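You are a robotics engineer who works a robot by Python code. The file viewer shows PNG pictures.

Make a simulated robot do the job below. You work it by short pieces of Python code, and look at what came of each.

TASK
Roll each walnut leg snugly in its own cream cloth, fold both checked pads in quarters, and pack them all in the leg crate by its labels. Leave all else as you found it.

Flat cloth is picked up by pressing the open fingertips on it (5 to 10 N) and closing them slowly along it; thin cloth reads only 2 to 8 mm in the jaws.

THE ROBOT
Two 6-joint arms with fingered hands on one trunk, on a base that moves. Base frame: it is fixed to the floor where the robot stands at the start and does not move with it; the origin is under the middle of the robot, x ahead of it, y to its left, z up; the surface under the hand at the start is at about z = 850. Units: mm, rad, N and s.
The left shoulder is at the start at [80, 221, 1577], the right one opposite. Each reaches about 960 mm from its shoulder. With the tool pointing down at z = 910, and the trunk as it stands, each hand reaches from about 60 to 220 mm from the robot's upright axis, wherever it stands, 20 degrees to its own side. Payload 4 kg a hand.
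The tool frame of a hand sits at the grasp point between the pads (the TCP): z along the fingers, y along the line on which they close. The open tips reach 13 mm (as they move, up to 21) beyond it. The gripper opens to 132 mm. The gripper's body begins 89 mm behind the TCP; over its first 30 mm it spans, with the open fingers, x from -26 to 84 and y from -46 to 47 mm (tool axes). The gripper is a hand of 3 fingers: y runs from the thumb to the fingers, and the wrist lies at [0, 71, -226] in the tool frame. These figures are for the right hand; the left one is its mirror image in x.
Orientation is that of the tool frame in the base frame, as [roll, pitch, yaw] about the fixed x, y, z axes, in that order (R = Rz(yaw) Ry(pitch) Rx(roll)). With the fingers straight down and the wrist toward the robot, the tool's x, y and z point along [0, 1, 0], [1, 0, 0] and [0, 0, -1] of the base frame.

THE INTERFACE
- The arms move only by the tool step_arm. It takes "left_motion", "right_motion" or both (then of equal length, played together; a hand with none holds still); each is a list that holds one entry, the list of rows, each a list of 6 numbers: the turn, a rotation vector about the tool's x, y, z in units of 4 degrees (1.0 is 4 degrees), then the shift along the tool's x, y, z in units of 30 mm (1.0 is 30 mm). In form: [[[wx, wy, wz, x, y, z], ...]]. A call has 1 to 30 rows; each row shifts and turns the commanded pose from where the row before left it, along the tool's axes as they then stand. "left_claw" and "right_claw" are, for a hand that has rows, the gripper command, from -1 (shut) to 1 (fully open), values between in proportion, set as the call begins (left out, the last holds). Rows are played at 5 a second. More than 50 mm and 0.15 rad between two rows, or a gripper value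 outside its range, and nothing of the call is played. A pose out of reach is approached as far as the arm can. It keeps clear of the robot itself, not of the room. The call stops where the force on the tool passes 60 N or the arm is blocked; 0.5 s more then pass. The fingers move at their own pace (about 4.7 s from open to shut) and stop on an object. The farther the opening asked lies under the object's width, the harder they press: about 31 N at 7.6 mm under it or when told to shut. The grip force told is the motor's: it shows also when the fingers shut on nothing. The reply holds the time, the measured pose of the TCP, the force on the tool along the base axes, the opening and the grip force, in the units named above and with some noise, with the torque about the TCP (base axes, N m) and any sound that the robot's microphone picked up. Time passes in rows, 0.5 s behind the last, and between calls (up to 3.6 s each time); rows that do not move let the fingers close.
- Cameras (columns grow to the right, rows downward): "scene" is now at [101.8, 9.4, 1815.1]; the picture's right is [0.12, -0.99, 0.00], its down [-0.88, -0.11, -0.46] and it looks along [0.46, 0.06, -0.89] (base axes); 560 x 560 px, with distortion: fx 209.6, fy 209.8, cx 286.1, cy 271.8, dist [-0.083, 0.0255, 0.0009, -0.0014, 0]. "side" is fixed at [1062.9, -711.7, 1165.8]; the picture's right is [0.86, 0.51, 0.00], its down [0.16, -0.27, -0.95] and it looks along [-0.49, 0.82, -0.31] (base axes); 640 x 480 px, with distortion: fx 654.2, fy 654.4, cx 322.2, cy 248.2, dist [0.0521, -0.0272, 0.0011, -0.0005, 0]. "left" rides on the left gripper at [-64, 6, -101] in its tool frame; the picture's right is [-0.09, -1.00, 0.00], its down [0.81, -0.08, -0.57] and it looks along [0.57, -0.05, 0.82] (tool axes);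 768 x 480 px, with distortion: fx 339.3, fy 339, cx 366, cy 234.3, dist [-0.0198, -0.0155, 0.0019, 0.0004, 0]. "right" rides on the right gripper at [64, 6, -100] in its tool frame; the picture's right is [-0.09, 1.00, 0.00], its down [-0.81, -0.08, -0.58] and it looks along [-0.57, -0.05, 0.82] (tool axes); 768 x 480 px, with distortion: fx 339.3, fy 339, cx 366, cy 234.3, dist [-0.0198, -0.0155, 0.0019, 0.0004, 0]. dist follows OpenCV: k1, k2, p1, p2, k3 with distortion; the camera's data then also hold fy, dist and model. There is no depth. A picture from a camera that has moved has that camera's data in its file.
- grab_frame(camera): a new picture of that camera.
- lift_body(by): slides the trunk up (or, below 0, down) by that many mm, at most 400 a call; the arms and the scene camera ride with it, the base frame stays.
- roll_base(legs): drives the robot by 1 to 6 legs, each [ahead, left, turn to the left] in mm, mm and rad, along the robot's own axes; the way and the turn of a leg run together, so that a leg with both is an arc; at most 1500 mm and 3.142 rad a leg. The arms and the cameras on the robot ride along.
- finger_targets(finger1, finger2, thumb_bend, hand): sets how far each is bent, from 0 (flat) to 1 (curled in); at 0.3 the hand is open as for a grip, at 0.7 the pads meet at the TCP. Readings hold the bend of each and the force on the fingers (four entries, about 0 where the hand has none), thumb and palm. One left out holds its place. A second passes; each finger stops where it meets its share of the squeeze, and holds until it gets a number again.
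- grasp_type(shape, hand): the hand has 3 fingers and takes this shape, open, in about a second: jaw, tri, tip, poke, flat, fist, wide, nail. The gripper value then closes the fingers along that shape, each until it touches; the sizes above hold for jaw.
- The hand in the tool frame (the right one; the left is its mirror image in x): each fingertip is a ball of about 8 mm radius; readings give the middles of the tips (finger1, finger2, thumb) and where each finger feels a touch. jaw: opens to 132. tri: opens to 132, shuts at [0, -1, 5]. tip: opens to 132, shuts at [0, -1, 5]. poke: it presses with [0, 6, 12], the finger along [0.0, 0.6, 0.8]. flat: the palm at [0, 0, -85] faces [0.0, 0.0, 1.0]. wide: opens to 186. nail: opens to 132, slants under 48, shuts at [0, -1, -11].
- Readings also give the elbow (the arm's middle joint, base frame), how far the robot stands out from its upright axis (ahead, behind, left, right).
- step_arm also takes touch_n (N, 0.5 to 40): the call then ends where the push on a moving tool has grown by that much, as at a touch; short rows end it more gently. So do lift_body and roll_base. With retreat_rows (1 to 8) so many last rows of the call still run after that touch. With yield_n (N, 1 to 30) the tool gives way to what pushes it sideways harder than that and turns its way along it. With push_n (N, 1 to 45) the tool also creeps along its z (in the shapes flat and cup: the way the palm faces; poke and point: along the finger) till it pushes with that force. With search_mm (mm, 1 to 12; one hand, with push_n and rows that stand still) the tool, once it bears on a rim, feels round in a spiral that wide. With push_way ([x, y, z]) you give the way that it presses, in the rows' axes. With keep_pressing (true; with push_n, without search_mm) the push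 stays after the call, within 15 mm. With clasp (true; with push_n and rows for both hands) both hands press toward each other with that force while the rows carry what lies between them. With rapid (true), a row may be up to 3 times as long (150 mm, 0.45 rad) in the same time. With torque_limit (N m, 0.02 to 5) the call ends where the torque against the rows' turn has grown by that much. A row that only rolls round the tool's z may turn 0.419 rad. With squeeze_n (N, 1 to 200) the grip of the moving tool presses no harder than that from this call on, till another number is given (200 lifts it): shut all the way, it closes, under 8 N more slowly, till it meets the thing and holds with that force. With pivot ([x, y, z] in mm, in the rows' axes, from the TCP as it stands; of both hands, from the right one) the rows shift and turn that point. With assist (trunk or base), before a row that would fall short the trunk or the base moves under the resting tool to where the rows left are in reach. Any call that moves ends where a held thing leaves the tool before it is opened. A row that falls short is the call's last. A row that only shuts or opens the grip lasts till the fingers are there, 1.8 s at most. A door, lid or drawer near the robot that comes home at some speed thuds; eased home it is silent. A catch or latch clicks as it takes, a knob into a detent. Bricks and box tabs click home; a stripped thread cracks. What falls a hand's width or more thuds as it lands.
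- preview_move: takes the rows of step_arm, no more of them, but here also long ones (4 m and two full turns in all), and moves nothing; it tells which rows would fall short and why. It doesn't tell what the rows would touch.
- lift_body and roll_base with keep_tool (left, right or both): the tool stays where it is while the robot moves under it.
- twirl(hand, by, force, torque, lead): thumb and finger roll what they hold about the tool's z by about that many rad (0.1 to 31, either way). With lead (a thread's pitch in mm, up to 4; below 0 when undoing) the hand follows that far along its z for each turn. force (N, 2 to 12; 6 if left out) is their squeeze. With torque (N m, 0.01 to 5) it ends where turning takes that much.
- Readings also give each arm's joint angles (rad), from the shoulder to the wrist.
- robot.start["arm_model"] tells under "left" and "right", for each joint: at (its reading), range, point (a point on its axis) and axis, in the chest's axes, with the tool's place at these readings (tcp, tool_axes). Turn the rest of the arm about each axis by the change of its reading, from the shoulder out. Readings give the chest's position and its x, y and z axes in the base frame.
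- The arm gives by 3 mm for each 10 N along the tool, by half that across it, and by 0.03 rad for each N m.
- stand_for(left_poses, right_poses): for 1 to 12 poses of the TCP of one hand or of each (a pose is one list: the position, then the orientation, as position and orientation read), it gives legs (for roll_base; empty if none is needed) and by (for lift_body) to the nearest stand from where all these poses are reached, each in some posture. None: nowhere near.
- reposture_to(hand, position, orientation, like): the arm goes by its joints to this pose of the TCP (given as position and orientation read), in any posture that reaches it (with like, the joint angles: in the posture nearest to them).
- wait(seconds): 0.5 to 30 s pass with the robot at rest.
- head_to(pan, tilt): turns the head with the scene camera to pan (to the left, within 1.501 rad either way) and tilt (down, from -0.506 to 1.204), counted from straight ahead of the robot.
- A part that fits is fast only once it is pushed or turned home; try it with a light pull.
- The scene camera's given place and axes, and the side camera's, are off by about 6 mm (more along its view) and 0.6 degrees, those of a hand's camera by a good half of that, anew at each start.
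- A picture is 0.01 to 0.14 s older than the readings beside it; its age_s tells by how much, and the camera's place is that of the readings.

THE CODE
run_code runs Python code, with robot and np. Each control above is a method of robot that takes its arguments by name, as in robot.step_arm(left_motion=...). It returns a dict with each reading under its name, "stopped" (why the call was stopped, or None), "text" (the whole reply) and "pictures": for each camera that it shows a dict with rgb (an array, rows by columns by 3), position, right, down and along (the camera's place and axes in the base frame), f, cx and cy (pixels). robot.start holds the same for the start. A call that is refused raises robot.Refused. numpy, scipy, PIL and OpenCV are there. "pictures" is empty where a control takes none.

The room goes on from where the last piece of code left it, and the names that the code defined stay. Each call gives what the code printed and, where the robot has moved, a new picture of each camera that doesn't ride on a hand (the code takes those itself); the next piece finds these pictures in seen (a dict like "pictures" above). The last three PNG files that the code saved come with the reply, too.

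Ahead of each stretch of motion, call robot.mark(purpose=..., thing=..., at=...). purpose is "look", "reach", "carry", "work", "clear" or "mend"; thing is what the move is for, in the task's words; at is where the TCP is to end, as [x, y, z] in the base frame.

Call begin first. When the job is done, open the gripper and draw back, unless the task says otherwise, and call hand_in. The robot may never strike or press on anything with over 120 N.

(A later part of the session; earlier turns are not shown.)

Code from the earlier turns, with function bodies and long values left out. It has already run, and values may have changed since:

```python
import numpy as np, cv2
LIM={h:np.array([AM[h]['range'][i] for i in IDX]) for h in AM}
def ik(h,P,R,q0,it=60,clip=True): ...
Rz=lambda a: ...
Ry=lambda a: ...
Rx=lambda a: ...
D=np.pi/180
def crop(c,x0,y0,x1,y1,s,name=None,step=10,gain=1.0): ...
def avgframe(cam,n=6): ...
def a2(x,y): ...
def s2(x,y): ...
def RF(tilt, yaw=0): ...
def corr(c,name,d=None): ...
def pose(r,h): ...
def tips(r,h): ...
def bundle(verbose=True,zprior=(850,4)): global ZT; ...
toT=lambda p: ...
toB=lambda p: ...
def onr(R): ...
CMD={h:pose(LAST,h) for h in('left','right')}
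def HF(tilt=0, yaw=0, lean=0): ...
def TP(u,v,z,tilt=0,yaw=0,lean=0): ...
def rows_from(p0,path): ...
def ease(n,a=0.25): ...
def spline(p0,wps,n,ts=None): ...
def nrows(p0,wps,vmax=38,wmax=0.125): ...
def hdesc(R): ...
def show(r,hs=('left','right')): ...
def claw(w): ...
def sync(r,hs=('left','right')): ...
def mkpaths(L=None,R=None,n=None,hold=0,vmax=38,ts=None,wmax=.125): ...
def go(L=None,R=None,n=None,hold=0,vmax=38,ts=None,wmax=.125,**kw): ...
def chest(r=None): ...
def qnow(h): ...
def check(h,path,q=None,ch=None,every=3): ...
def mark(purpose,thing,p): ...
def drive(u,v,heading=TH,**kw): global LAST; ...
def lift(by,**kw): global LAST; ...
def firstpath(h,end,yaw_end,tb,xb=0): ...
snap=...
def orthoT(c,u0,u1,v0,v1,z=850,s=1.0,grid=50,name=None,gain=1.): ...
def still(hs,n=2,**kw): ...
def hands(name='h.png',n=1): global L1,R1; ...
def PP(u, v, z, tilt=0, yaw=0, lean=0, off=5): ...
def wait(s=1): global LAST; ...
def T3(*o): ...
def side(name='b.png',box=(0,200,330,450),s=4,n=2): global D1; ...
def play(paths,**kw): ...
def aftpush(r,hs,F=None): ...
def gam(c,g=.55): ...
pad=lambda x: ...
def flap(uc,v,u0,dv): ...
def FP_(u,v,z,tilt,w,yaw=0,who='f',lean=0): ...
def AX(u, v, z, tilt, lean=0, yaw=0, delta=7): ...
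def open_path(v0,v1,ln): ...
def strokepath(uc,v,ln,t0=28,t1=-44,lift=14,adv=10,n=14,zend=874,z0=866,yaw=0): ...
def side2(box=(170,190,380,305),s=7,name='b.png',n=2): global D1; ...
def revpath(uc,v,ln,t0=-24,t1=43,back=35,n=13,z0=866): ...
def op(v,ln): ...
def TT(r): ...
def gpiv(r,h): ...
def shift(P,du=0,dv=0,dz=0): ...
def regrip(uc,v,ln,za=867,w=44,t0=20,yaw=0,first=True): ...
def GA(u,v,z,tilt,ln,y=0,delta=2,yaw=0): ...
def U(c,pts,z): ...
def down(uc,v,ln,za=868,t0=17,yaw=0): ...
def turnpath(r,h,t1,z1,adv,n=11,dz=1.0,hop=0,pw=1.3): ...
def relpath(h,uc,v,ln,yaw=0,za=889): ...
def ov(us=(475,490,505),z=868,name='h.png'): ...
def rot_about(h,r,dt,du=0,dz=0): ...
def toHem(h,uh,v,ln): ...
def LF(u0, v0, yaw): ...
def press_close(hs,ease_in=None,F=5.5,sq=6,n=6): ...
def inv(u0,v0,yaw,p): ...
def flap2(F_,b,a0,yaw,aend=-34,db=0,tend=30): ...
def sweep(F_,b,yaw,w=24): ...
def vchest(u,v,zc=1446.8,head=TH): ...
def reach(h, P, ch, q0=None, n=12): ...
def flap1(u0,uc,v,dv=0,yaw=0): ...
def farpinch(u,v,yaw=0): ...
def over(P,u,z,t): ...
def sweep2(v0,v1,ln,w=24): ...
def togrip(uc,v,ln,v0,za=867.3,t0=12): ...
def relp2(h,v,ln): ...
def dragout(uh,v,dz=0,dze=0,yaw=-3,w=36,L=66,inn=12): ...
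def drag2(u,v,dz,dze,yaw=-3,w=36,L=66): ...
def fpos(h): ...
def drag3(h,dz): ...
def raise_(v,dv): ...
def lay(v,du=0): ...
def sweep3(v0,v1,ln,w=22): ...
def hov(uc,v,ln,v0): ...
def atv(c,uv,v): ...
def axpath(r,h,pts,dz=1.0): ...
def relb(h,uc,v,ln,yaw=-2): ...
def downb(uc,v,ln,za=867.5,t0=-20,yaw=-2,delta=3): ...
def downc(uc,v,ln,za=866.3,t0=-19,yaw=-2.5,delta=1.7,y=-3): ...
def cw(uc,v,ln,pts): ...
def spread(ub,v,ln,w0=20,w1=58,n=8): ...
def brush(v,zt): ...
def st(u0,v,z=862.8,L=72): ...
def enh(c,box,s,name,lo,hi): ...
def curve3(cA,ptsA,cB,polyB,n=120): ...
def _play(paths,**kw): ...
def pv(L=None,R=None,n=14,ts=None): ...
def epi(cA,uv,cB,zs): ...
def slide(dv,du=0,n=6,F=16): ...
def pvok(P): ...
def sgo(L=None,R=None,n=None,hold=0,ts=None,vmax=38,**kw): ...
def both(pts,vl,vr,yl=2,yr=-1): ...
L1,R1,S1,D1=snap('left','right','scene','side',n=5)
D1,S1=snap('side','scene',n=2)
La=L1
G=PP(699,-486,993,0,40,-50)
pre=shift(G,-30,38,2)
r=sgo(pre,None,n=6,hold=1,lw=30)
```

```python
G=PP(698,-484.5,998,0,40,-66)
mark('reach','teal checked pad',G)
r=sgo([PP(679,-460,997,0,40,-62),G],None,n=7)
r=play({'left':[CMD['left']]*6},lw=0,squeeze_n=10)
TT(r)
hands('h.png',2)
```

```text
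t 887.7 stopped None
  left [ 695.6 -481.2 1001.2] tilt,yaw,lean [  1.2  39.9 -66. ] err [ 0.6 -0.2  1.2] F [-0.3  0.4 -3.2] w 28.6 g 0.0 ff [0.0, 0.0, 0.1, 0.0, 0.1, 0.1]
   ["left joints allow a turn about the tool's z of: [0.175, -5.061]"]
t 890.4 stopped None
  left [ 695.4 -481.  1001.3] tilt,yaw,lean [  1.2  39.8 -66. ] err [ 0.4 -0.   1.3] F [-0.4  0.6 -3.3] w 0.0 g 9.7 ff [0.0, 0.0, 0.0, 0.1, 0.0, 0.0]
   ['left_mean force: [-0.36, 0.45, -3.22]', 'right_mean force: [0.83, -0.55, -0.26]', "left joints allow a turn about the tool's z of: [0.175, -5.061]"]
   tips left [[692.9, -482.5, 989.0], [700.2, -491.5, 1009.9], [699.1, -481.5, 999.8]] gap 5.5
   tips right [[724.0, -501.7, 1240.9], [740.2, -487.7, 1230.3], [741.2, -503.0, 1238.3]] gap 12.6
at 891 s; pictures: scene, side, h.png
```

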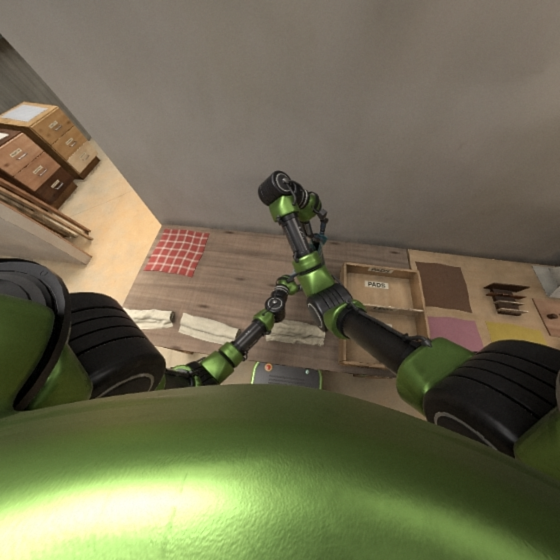

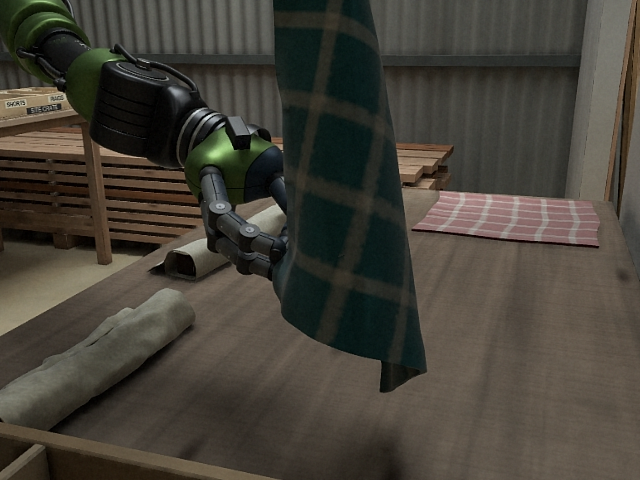

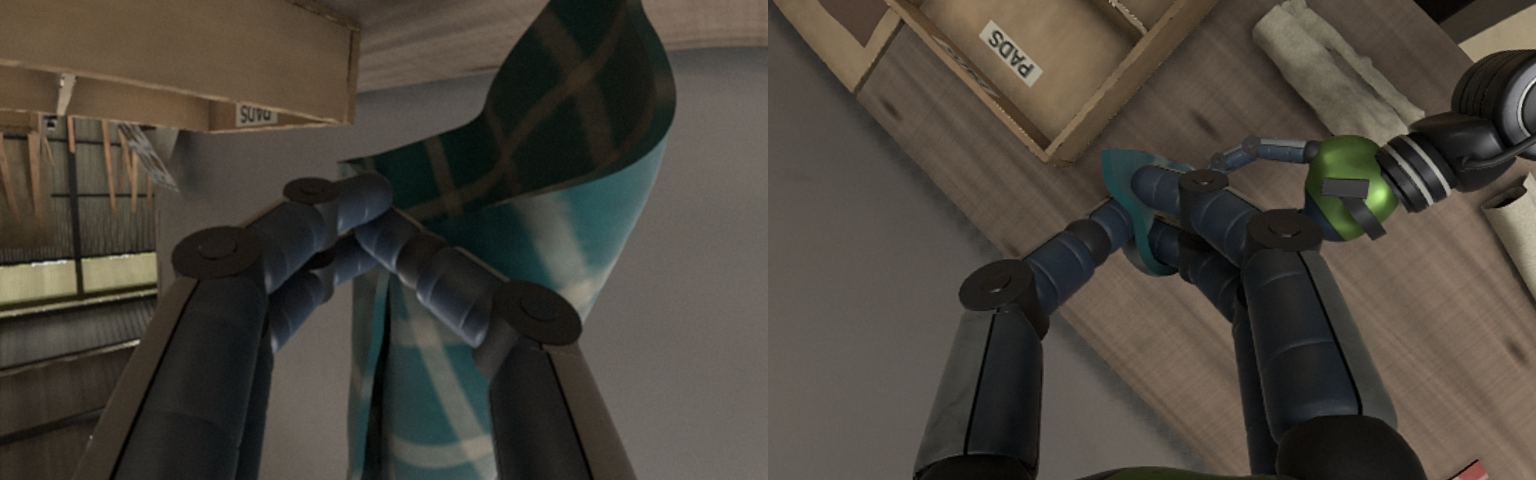

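```python
G=PP(696,-486,991,0,44,-66)
mark('mend','teal checked pad',G)
r=go(G,None,n=3,hold=3,lw=20)
TT(r)
hands('h.png',2)
crop(gam(L1,0.55),270,100,500,400,4,'a.png')
```

```text
t 891.8 stopped None
  left [ 693.4 -482.9  994.3] tilt,yaw,lean [ -0.1  44.  -66. ] err [ 0.5 -0.2  1.3] F [-0.4 -0.  -3.3] w 18.7 g 0.0 ff [0.0, 0.1, 0.1, 0.0, 0.0, 0.1]
   ['left_mean force: [-0.29, 0.26, -3.16]', 'right_mean force: [0.83, -0.51, -0.29]', "left joints allow a turn about the tool's z of: [0.873, -4.887]"]
   tips left [[680.9, -494.9, 981.5], [686.5, -502.1, 1003.3], [709.1, -472.9, 992.3]] gap 36.1
   tips right [[724.0, -501.7, 1240.9], [740.2, -487.7, 1230.3], [741.2, -503.0, 1238.3]] gap 12.6
at 892 s; pictures: scene, side, h.png, a.png
```

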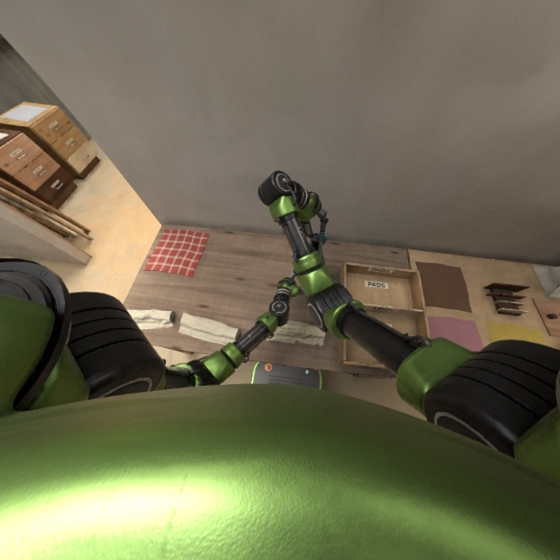

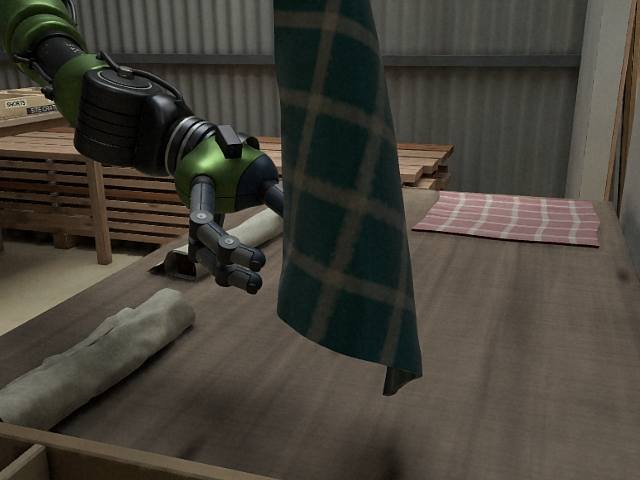

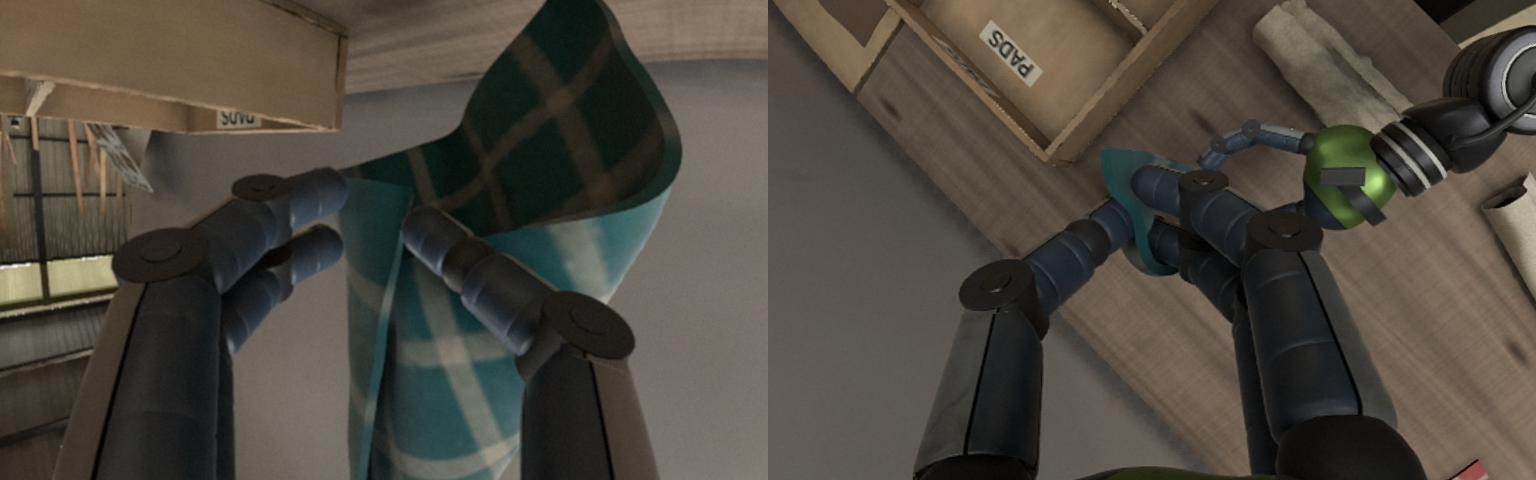

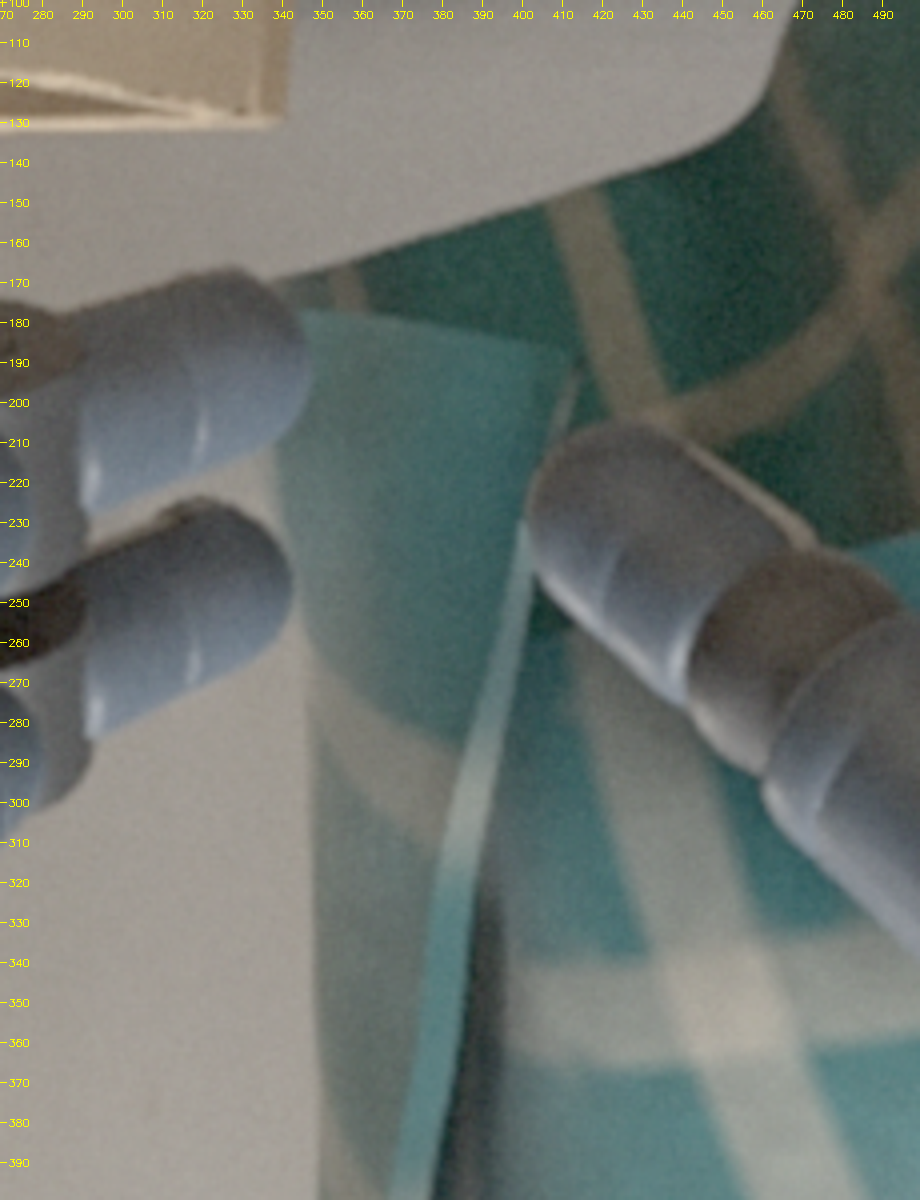

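```python
Lb=L1
G=PP(690,-461,994,0,24,-64)
mark('mend','teal checked pad',G)
r=sgo(G,None,n=5,hold=4,lw=26)
TT(r)
hands('h.png',2)
crop(gam(L1,0.55),270,100,500,400,4,'a.png')
```

```text
t 894.0 stopped None
  left [ 689.6 -461.3  997.5] tilt,yaw,lean [  2.2  27.1 -64.5] err [ 1.4 -4.4  1.3] F [-0.3  0.1 -3.1] w 25.0 g 0.1 ff [0.0, 0.1, 0.0, 0.0, 0.1, 0.1]
   ['left_mean force: [-0.14, -0.09, -3.06]', 'right_mean force: [0.83, -0.51, -0.24]', "left joints allow a turn about the tool's z of: [0.0, -6.283]"]
   tips left [[671.3, -471.8, 983.7], [675.9, -479.9, 1006.6], [711.0, -454.5, 995.6]] gap 43.0
   tips right [[724.0, -501.6, 1240.9], [740.2, -487.6, 1230.3], [741.3, -502.9, 1238.3]] gap 12.6
at 894 s; pictures: scene, side, h.png, a.png
```

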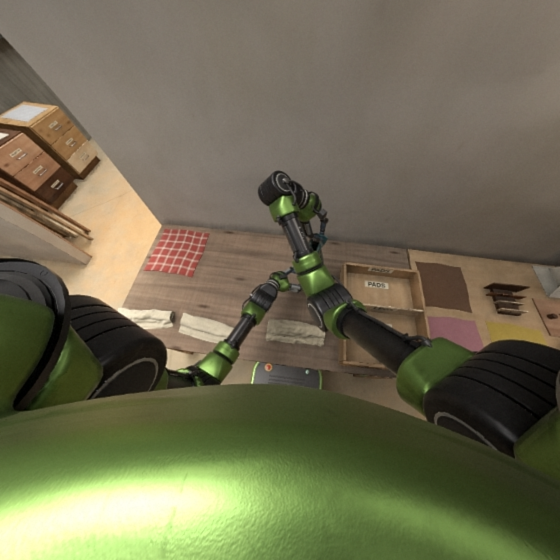

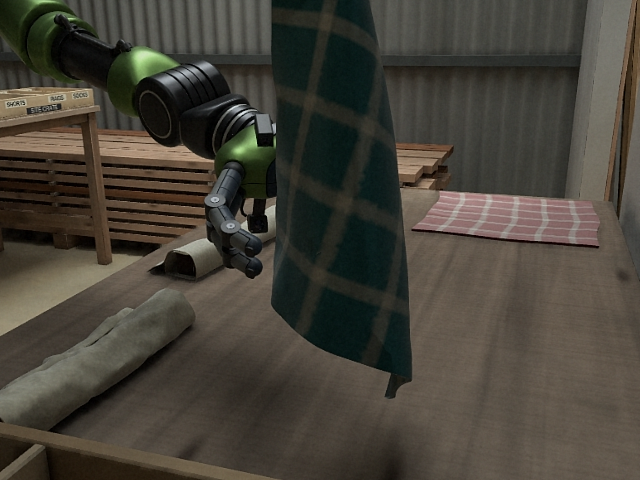

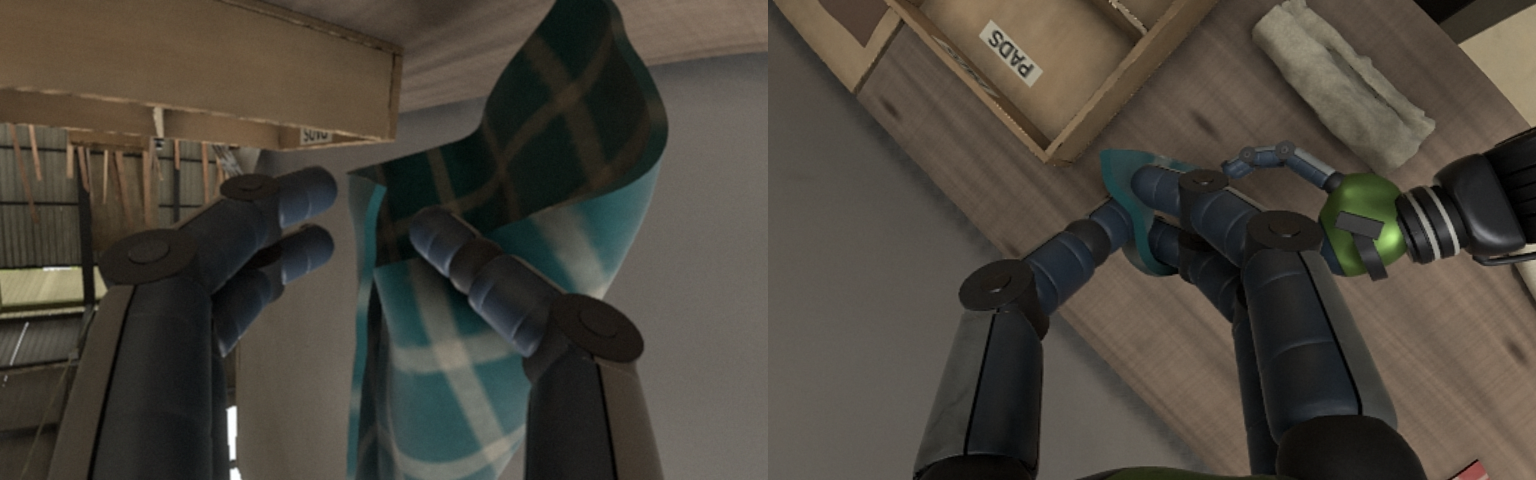

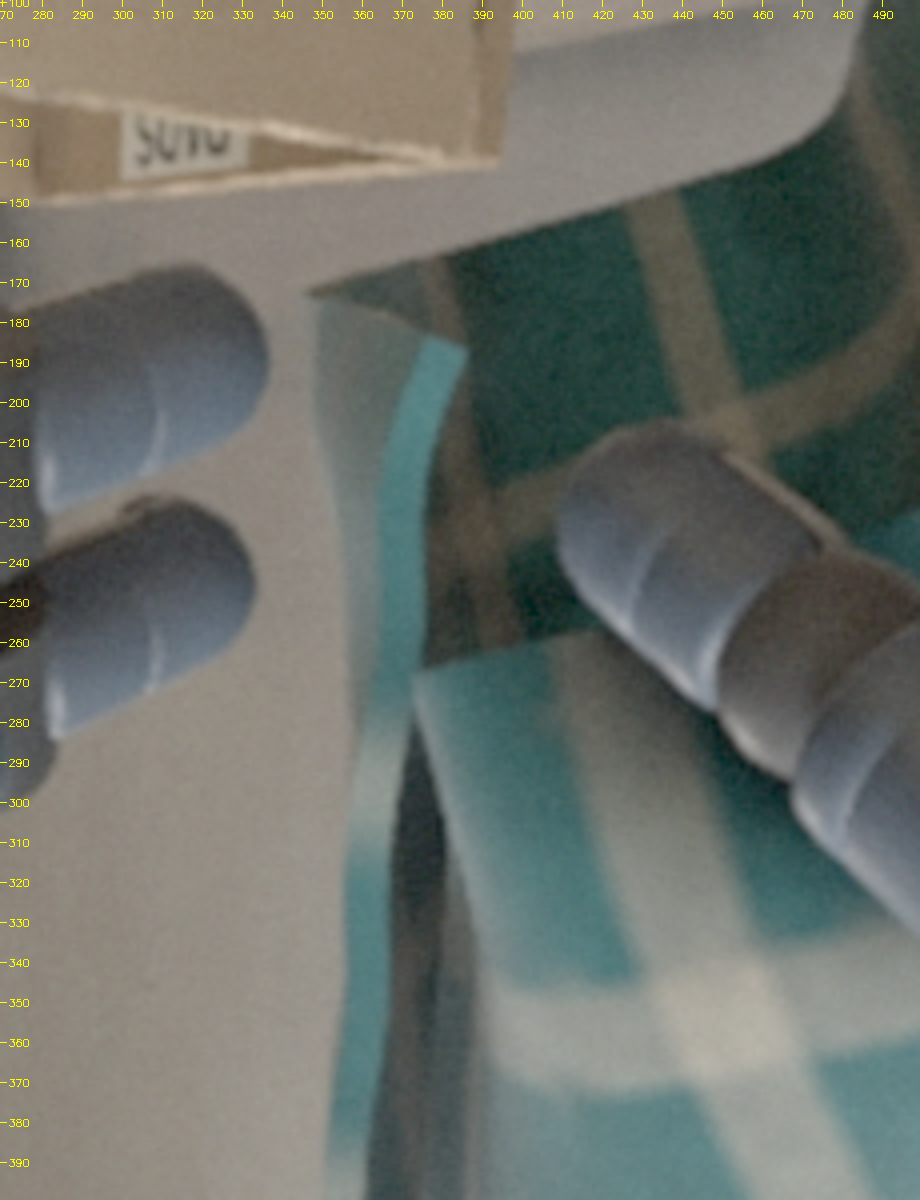

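```python
print('D',T3((La,(318,241)),(L1,(381,185))))
print('stripe1',T3((La,(308,312)),(L1,(364,294))),'stripe2',T3((La,(300,400)),(L1,(355,395))))
print('B wing cross',T3((La,(349,338)),(L1,(451,353))))
print(toT(L1['position']), toT(L1['along']).round(2))
```

```text
D (array([ 704.3, -482.4,  980.3]), array([1.9, 1.9]))
stripe1 (array([ 697.6, -478.3, 1025.4]), array([1.9, 1.9])) stripe2 (array([ 702.2, -484.6, 1077.8]), array([0.6, 0.6]))
B wing cross (array([ 713.4, -450.3, 1038.8]), array([7.3, 7.3]))
[ 628.41 -363.45  980.13] [ 0.51 -0.84  0.16]
at 894 s; pictures: none, as the robot has not moved
```

```python
sync(r,['left'])
G=PP(705.5,-494,994.5,1,29,-64)
mark('reach','teal checked pad',G)
r=sgo(G,None,n=6,hold=1)
La2,=snap('left',n=1)
crop(gam(La2,0.55),270,100,500,400,4,'a.png')
TT(r)
```

```text
t 895.7 stopped None
  left [ 702.7 -490.6  996.8] tilt,yaw,lean [  1.   29.  -64.1] err [-0.5 -0.4  0.1] F [-0.2  0.5 -2.8] w 25.0 g 0.0 ff [0.1, 0.1, 0.0, 0.0, 0.1, 0.1]
   ["left joints allow a turn about the tool's z of: [0.0, -5.76]"]
   tips left [[684.7, -501.4, 983.1], [689.6, -509.6, 1005.9], [723.9, -483.2, 994.8]] gap 43.0
   tips right [[724.1, -501.7, 1240.9], [740.3, -487.7, 1230.3], [741.3, -503.0, 1238.3]] gap 12.6
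at 896 s; pictures: scene, side, a.png
```

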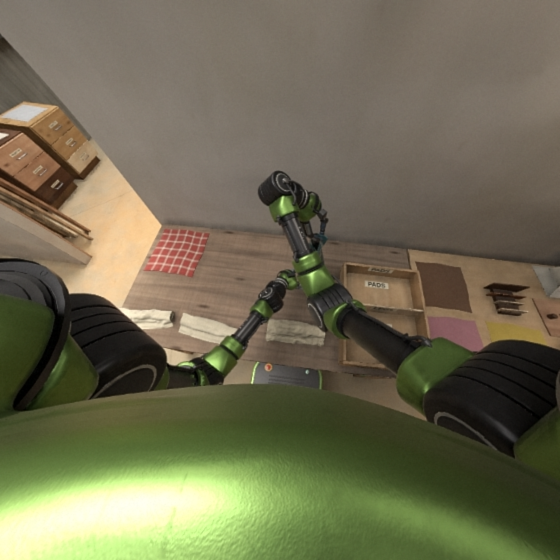

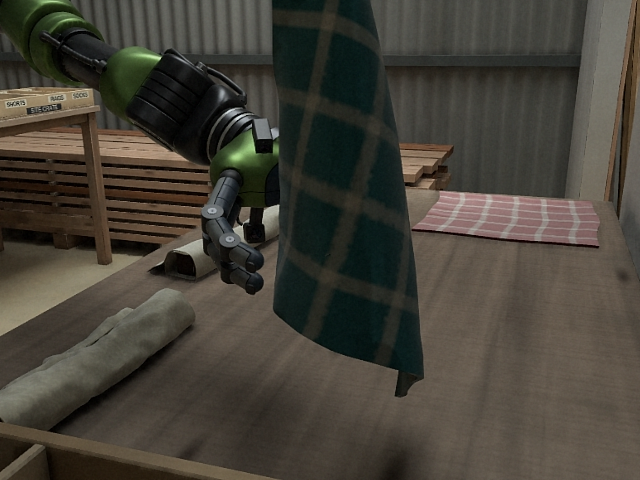

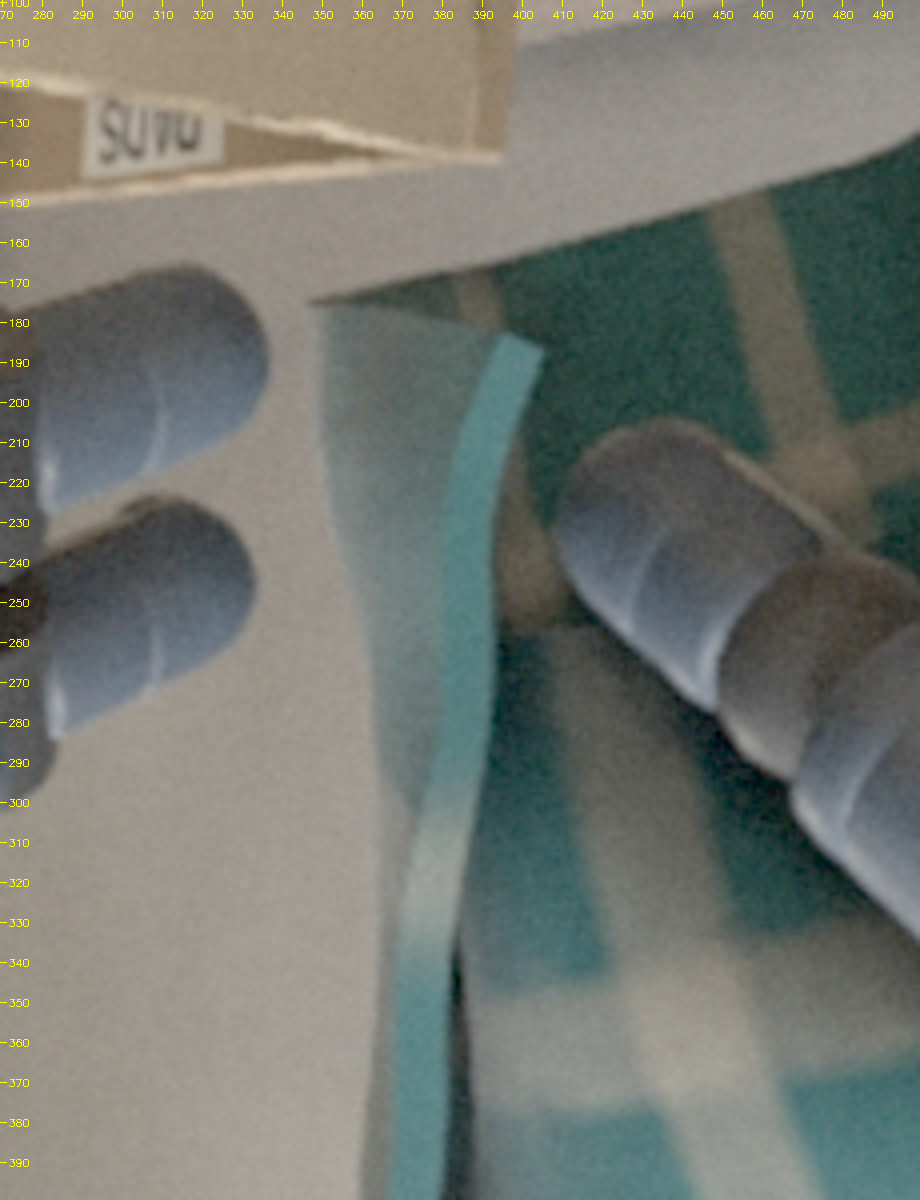

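```python
G=shift(CMD['left'],3,-2.5,0)
mark('work','teal checked pad',G)
r=go(G,None,n=3,hold=4,lw=0,squeeze_n=10)
TT(r)
hands('h.png',2)
```

```text
t 897.6 stopped None
  left [ 705.8 -493.   996.7] tilt,yaw,lean [  1.   29.  -64.1] err [-0.4 -0.4  0. ] F [-0.3  0.2 -3.2] w 0.0 g 9.9 ff [0.1, 0.0, 0.0, 0.1, 0.1, 0.1]
   ['left_mean force: [-0.33, -0.03, -2.91]', 'right_mean force: [0.79, -0.53, -0.22]', "left joints allow a turn about the tool's z of: [0.0, -5.76]"]
   tips left [[702.0, -496.3, 982.1], [706.3, -505.4, 1005.0], [714.6, -493.7, 994.8]] gap 12.6
   tips right [[724.0, -501.7, 1240.9], [740.2, -487.7, 1230.3], [741.2, -503.0, 1238.3]] gap 12.6
at 898 s; pictures: scene, side, h.png
```

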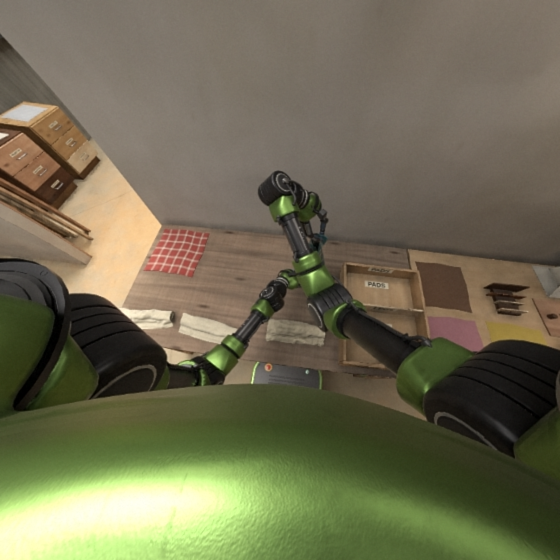

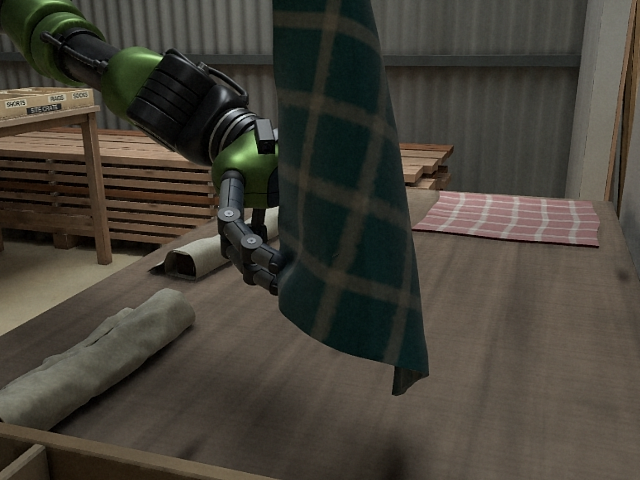

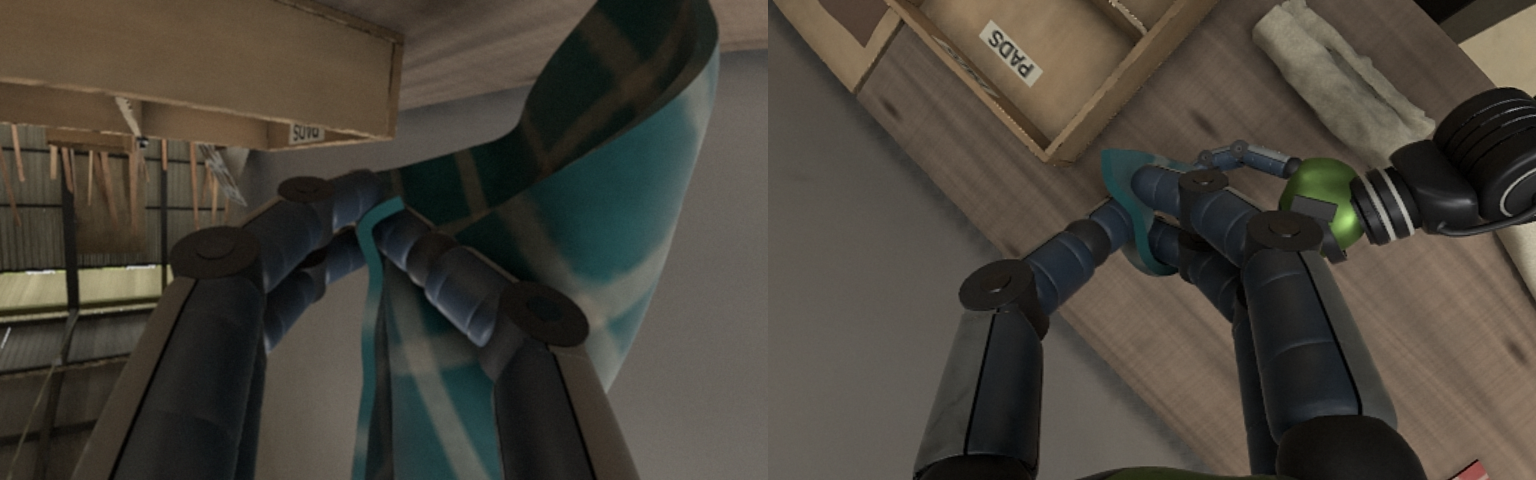

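```python
import inspect
hands('h.png',2)
S=snap('scene','side',n=2)
from PIL import Image
Image.fromarray(S[0]['rgb']).resize((1120,1120)).save('s.png')
Image.fromarray(S[1]['rgb']).resize((1280,960)).save('d.png')
```

```text
at 898 s; pictures: h.png, s.png, d.png
```

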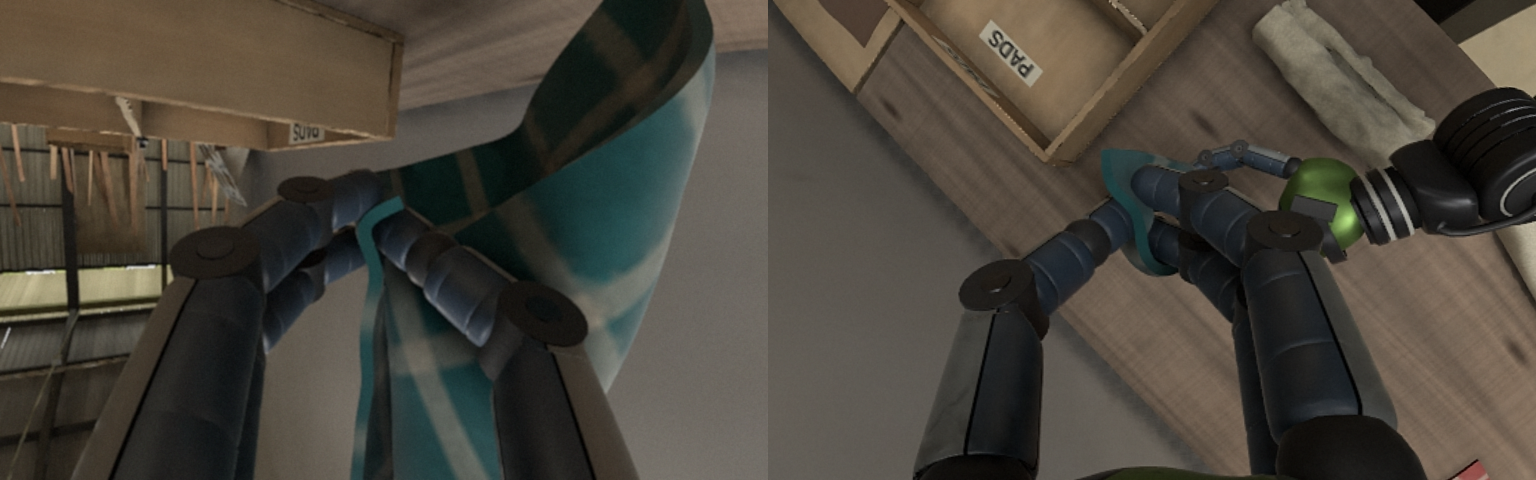

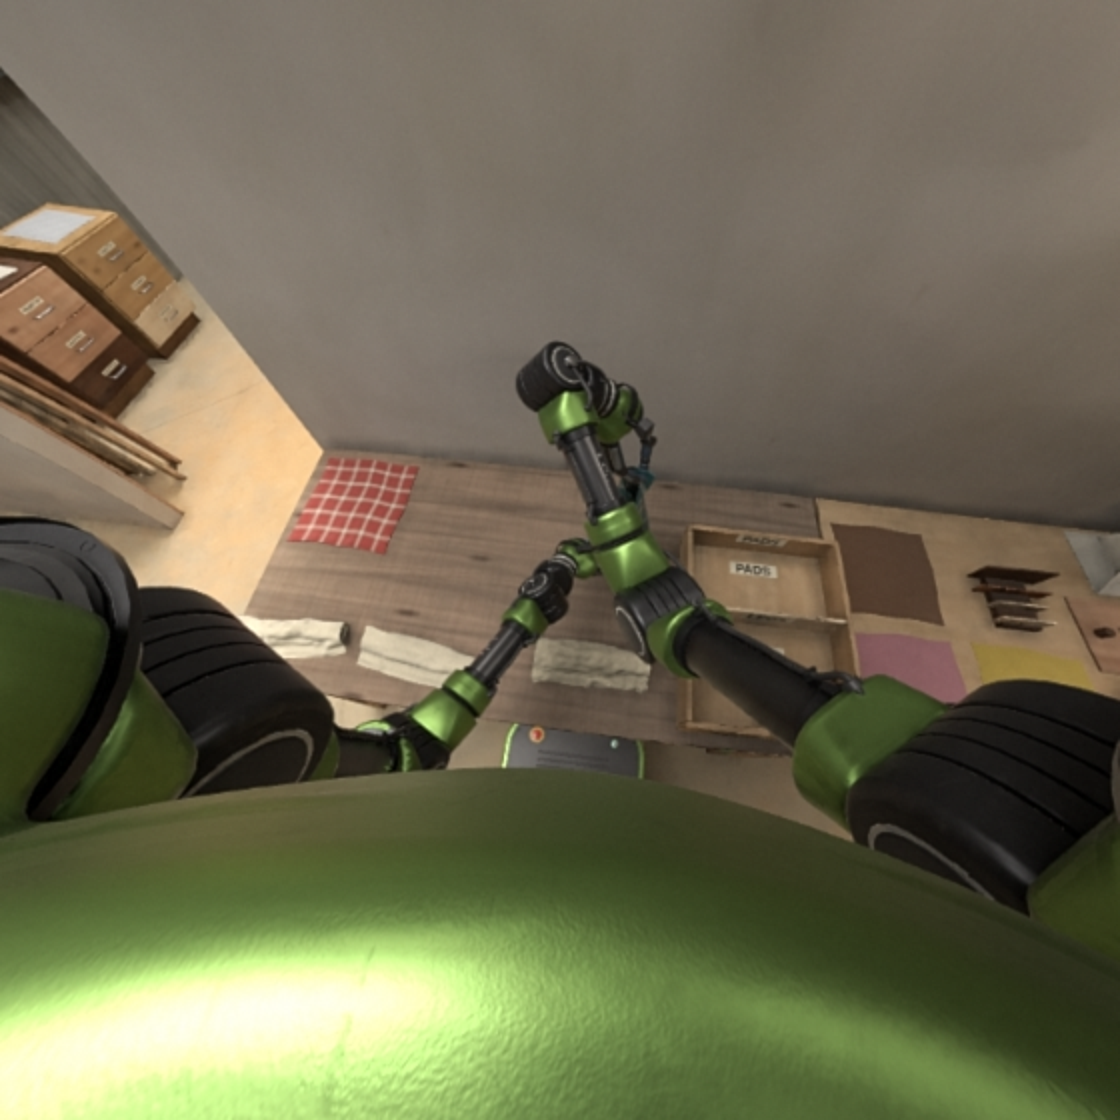

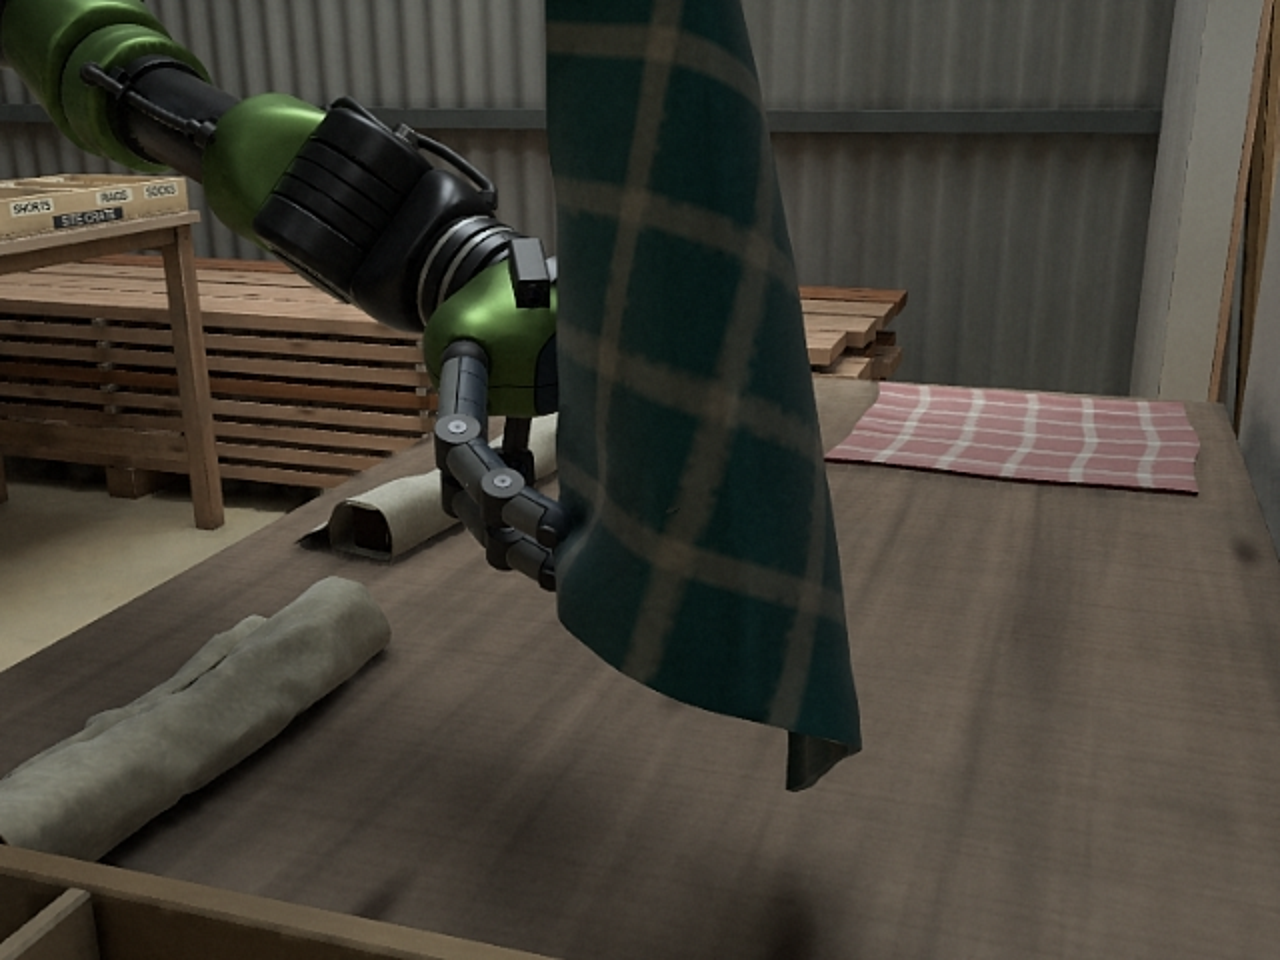

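```python
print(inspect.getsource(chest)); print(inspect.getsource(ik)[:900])
ch=chest(); print(toT(ch[0]))
print(qnow('left').round(2),qnow('right').round(2))
for h in('left','right'): print([np.round(j['range'],2).tolist() for j in robot.start['arm_model'][h]['joints']] if 'joints' in robot.start['arm_model'][h] else robot.start['arm_model'][h].keys())
def follow(h,steps):
    # steps: list of (pose, chest z)
    q=qnow(h); c0,A0=chest(); p0=CMD[h]; z0=c0[2]; out=[]
    for P,zc in steps:
        S=spline(p0,[P],10); emax=0
        for i,(Pi,Ri) in enumerate(S):
            c=c0.copy(); c[2]=z0+(zc-z0)*(i+1)/10
            q,e=ik(h,A0@(Pi-c),A0@Ri,q)
        out.append((q.round(2).tolist(),round(float(e),3))); p0=P; z0=zc
    return out
for ph,tl,ln in[(-60,10,-20),(-70,10,-10),(-80,0,-10),(-90,0,0),(-70,-10,0),(-70,10,10),(-90,-10,10)]:
    o=follow('right',[(PP(752,-447,1150,tl,ph,ln),1587),(PP(840,-340,990,tl,ph,ln),1587),(PP(840,-340,990,tl,ph,ln),1450),(PP(760,-440,870,tl-10,ph,ln+15),1450)])
    print(ph,tl,ln); [print('   ',x) for x in o]
```

```text
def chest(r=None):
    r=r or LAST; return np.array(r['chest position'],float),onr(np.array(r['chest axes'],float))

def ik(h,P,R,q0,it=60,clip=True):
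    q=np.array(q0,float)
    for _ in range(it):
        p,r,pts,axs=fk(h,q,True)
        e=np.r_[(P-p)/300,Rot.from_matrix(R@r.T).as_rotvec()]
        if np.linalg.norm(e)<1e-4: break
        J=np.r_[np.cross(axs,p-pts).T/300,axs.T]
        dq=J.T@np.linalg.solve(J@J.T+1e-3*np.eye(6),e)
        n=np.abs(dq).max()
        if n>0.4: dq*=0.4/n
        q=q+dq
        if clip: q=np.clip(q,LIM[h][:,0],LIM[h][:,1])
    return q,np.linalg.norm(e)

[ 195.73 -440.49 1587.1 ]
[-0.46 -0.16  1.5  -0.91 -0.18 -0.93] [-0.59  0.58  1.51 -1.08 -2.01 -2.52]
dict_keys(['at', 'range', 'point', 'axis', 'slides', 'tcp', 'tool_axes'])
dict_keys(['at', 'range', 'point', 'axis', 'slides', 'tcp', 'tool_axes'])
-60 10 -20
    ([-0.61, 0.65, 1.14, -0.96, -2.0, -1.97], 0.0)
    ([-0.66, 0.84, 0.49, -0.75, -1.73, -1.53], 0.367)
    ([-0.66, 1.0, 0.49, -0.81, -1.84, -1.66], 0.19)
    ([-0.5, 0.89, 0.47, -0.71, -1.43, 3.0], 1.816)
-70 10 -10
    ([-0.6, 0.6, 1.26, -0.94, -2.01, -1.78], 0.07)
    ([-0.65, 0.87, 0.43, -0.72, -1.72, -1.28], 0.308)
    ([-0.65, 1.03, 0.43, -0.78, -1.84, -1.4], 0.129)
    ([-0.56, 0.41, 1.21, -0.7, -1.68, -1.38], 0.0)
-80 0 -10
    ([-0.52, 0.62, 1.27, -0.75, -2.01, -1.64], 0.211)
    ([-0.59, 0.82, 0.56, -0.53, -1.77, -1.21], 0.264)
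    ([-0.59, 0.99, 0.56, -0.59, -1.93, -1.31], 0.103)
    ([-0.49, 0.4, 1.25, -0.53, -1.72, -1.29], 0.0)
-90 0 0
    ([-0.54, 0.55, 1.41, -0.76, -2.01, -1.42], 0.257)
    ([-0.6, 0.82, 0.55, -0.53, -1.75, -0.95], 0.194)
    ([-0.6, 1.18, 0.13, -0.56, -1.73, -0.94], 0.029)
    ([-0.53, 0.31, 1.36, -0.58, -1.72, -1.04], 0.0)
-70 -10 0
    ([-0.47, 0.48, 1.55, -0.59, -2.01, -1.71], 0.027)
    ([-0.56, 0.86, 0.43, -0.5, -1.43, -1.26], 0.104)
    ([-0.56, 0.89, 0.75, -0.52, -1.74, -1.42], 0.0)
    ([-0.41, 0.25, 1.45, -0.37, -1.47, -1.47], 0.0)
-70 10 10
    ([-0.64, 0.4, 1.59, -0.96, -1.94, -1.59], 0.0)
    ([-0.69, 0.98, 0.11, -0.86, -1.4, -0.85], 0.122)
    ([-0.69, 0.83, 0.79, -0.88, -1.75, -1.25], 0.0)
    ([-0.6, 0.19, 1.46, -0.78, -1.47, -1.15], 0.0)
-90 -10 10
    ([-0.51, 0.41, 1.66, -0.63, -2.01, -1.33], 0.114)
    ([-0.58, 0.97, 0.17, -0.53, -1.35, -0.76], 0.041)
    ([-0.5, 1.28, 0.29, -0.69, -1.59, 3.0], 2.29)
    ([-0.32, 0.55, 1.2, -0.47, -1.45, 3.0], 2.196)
at 898 s; pictures: none, as the robot has not moved
```

```python
al=55*D; e=np.array([np.sin(al),-np.cos(al)]); nn=np.array([np.cos(al),np.sin(al)]); c=np.array([685,-435.])
def gp(side,s,z,tl,yw,ln,sp=120):
    p=c+(sp if side=='R' else -sp)*e+s*nn; return PP(p[0],p[1],z,tl,yw,ln)
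for ph,tl,ln in[(-65,5,-5),(-70,0,5),(-75,5,10),(-70,10,5),(-80,5,15),(-85,10,20)]:
    o=follow('right',[(gp('R',0,1150,tl,ph,ln),1587),(gp('R',95,1020,tl,ph,ln),1587),(gp('R',95,1020,tl,ph,ln),1450),(gp('R',10,870,-10,ph,15),1450)])
    print(ph,tl,ln); [print('   ',x) for x in o]
for ps,tl,ln in[(50,0,-20),(55,0,-10),(45,-10,-20)]:
    o=follow('left',[(gp('L',0,1150,tl,ps,ln),1587),(gp('L',95,1020,tl,ps,ln),1587),(gp('L',95,1020,tl,ps,ln),1450),(gp('L',10,870,20,ps,ln),1450)])
    print(ps,tl,ln); [print('   ',x) for x in o]
print(LIM['left'].round(2).tolist())
```

```text
-65 5 -5
    ([-0.46, 0.52, 1.43, -0.85, -1.92, -1.89], 0.0)
    ([-0.54, 0.97, 0.21, -0.78, -1.43, -1.29], 0.006)
    ([-0.48, 1.21, 0.25, -0.78, -1.55, 3.0], 1.769)
    ([-0.29, 0.56, 1.12, -0.49, -1.37, 3.0], 1.735)
-70 0 5
    ([-0.43, 0.44, 1.59, -0.75, -1.9, -1.75], 0.0)
    ([-0.51, 0.67, 0.81, -0.7, -1.54, -1.33], 0.0)
    ([-0.51, 0.67, 1.21, -0.73, -1.85, -1.6], 0.0)
    ([-0.36, 0.27, 1.42, -0.53, -1.46, -1.48], 0.0)
-75 5 10
    ([-0.48, 0.41, 1.61, -0.86, -1.91, -1.62], 0.0)
    ([-0.55, 0.65, 0.82, -0.79, -1.59, -1.17], 0.0)
    ([-0.55, 0.65, 1.22, -0.84, -1.87, -1.47], 0.0)
    ([-0.37, 0.28, 1.4, -0.55, -1.5, -1.4], 0.0)
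-70 10 5
    ([-0.51, 0.44, 1.54, -0.94, -1.89, -1.73], 0.0)
    ([-0.57, 0.74, 0.64, -0.86, -1.57, -1.21], 0.0)
    ([-0.57, 0.69, 1.13, -0.91, -1.85, -1.55], 0.0)
    ([-0.36, 0.27, 1.42, -0.53, -1.46, -1.48], 0.0)
-80 5 15
    ([-0.49, 0.38, 1.64, -0.89, -1.92, -1.5], 0.0)
    ([-0.56, 0.62, 0.87, -0.81, -1.61, -1.05], 0.0)
    ([-0.56, 0.62, 1.26, -0.86, -1.88, -1.35], 0.0)
    ([-0.39, 0.29, 1.39, -0.57, -1.55, -1.31], 0.0)
-85 10 20
    ([-0.54, 0.37, 1.6, -1.0, -1.95, -1.36], 0.0)
    ([-0.61, 0.65, 0.76, -0.89, -1.67, -0.85], 0.0)
    ([-0.61, 0.63, 1.21, -0.97, -1.92, -1.2], 0.0)
    ([-0.39, 0.3, 1.37, -0.58, -1.6, -1.23], 0.0)
50 0 -20
    ([-0.62, -0.23, 2.38, -0.67, -1.7, -1.77], 0.0)
    ([-0.27, -0.29, 2.02, -0.54, -1.18, -1.81], 0.0)
    ([-0.27, -0.18, 2.35, -0.49, -1.56, -2.03], 0.0)
    ([-0.86, -0.29, 1.88, -1.08, -1.55, -1.21], 0.0)
55 0 -10
    ([-0.64, -0.1, 2.28, -0.76, -1.92, -1.85], 0.0)
    ([-0.34, -0.17, 1.96, -0.63, -1.43, -1.81], 0.0)
    ([-0.34, -0.05, 2.26, -0.64, -1.78, -2.06], 0.0)
    ([-0.85, -0.17, 1.81, -1.06, -1.72, -1.36], 0.0)
45 -10 -20
    ([-0.43, -0.21, 2.38, -0.37, -1.66, -1.97], 0.0)
    ([-0.11, -0.23, 2.0, -0.22, -1.19, -2.14], 0.0)
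    ([-0.11, -0.11, 2.32, -0.2, -1.61, -2.23], 0.0)
    ([-0.85, -0.32, 1.91, -1.08, -1.46, -1.25], 0.0)
[[-1.87, 1.87], [-1.15, 2.16], [0.03, 2.57], [-2.86, 2.86], [-2.01, 2.01], [-3.0, 3.0]]
at 898 s; pictures: none, as the robot has not moved
```

```python
Lw=[PP(645,-425,1095,0,40,-45),gp('L',0,1160,0,50,-22,119)]
Rw=[PP(762,-502,1208,8,-56,-10),gp('R',0,1160,3,-72,8,119)]
mark('work','teal checked pad',Lw[-1])
r=sgo(Lw,Rw,n=14,hold=1); show(r)
hands('h.png',2)
S=snap('scene','side',n=2)
Image.fromarray(S[1]['rgb']).resize((1280,960)).save('d.png')
crop(S[0],200,170,400,370,5,'s.png',step=50)
```

```text
t 901.7 stopped None
  left [ 586.9 -365.4 1164.8] tilt,yaw,lean [ -0.1  49.5 -21.9] err [0.8 0.2 0.2] F [ 2.9 -1.6 -2. ] w 0.0 g 9.8 ff [0.0, 0.0, 0.1, 0.0, 0.1, 0.0]
  right [ 783.1 -498.3 1165. ] tilt,yaw,lean [  0.8 -72.9   9.3] err [1.3 4.9 0.1] F [-3.7  1.2  1.8] w 0.0 g 12.1 ff [0.1, 0.1, 0.0, 0.1, 0.0, 0.0]
   ["left joints allow a turn about the tool's z of: [1.047, -0.349]", "right joints allow a turn about the tool's z of: [0.175, -1.396]"]
t 901.7 stopped None
  left [ 586.9 -365.4 1164.8] tilt,yaw,lean [ -0.1  49.5 -21.9] err [0.8 0.2 0.2] F [ 2.9 -1.6 -2. ] w 0.0 g 9.8 ff [0.0, 0.0, 0.1, 0.0, 0.1, 0.0]
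  right [ 783.1 -498.3 1165. ] tilt,yaw,lean [  0.8 -72.9   9.3] err [1.3 4.9 0.1] F [-3.7  1.2  1.8] w 0.0 g 12.1 ff [0.1, 0.1, 0.0, 0.1, 0.0, 0.0]
   ["left joints allow a turn about the tool's z of: [1.047, -0.349]", "right joints allow a turn about the tool's z of: [0.175, -1.396]"]
at 902 s; pictures: scene, side, h.png, d.png, s.png
```

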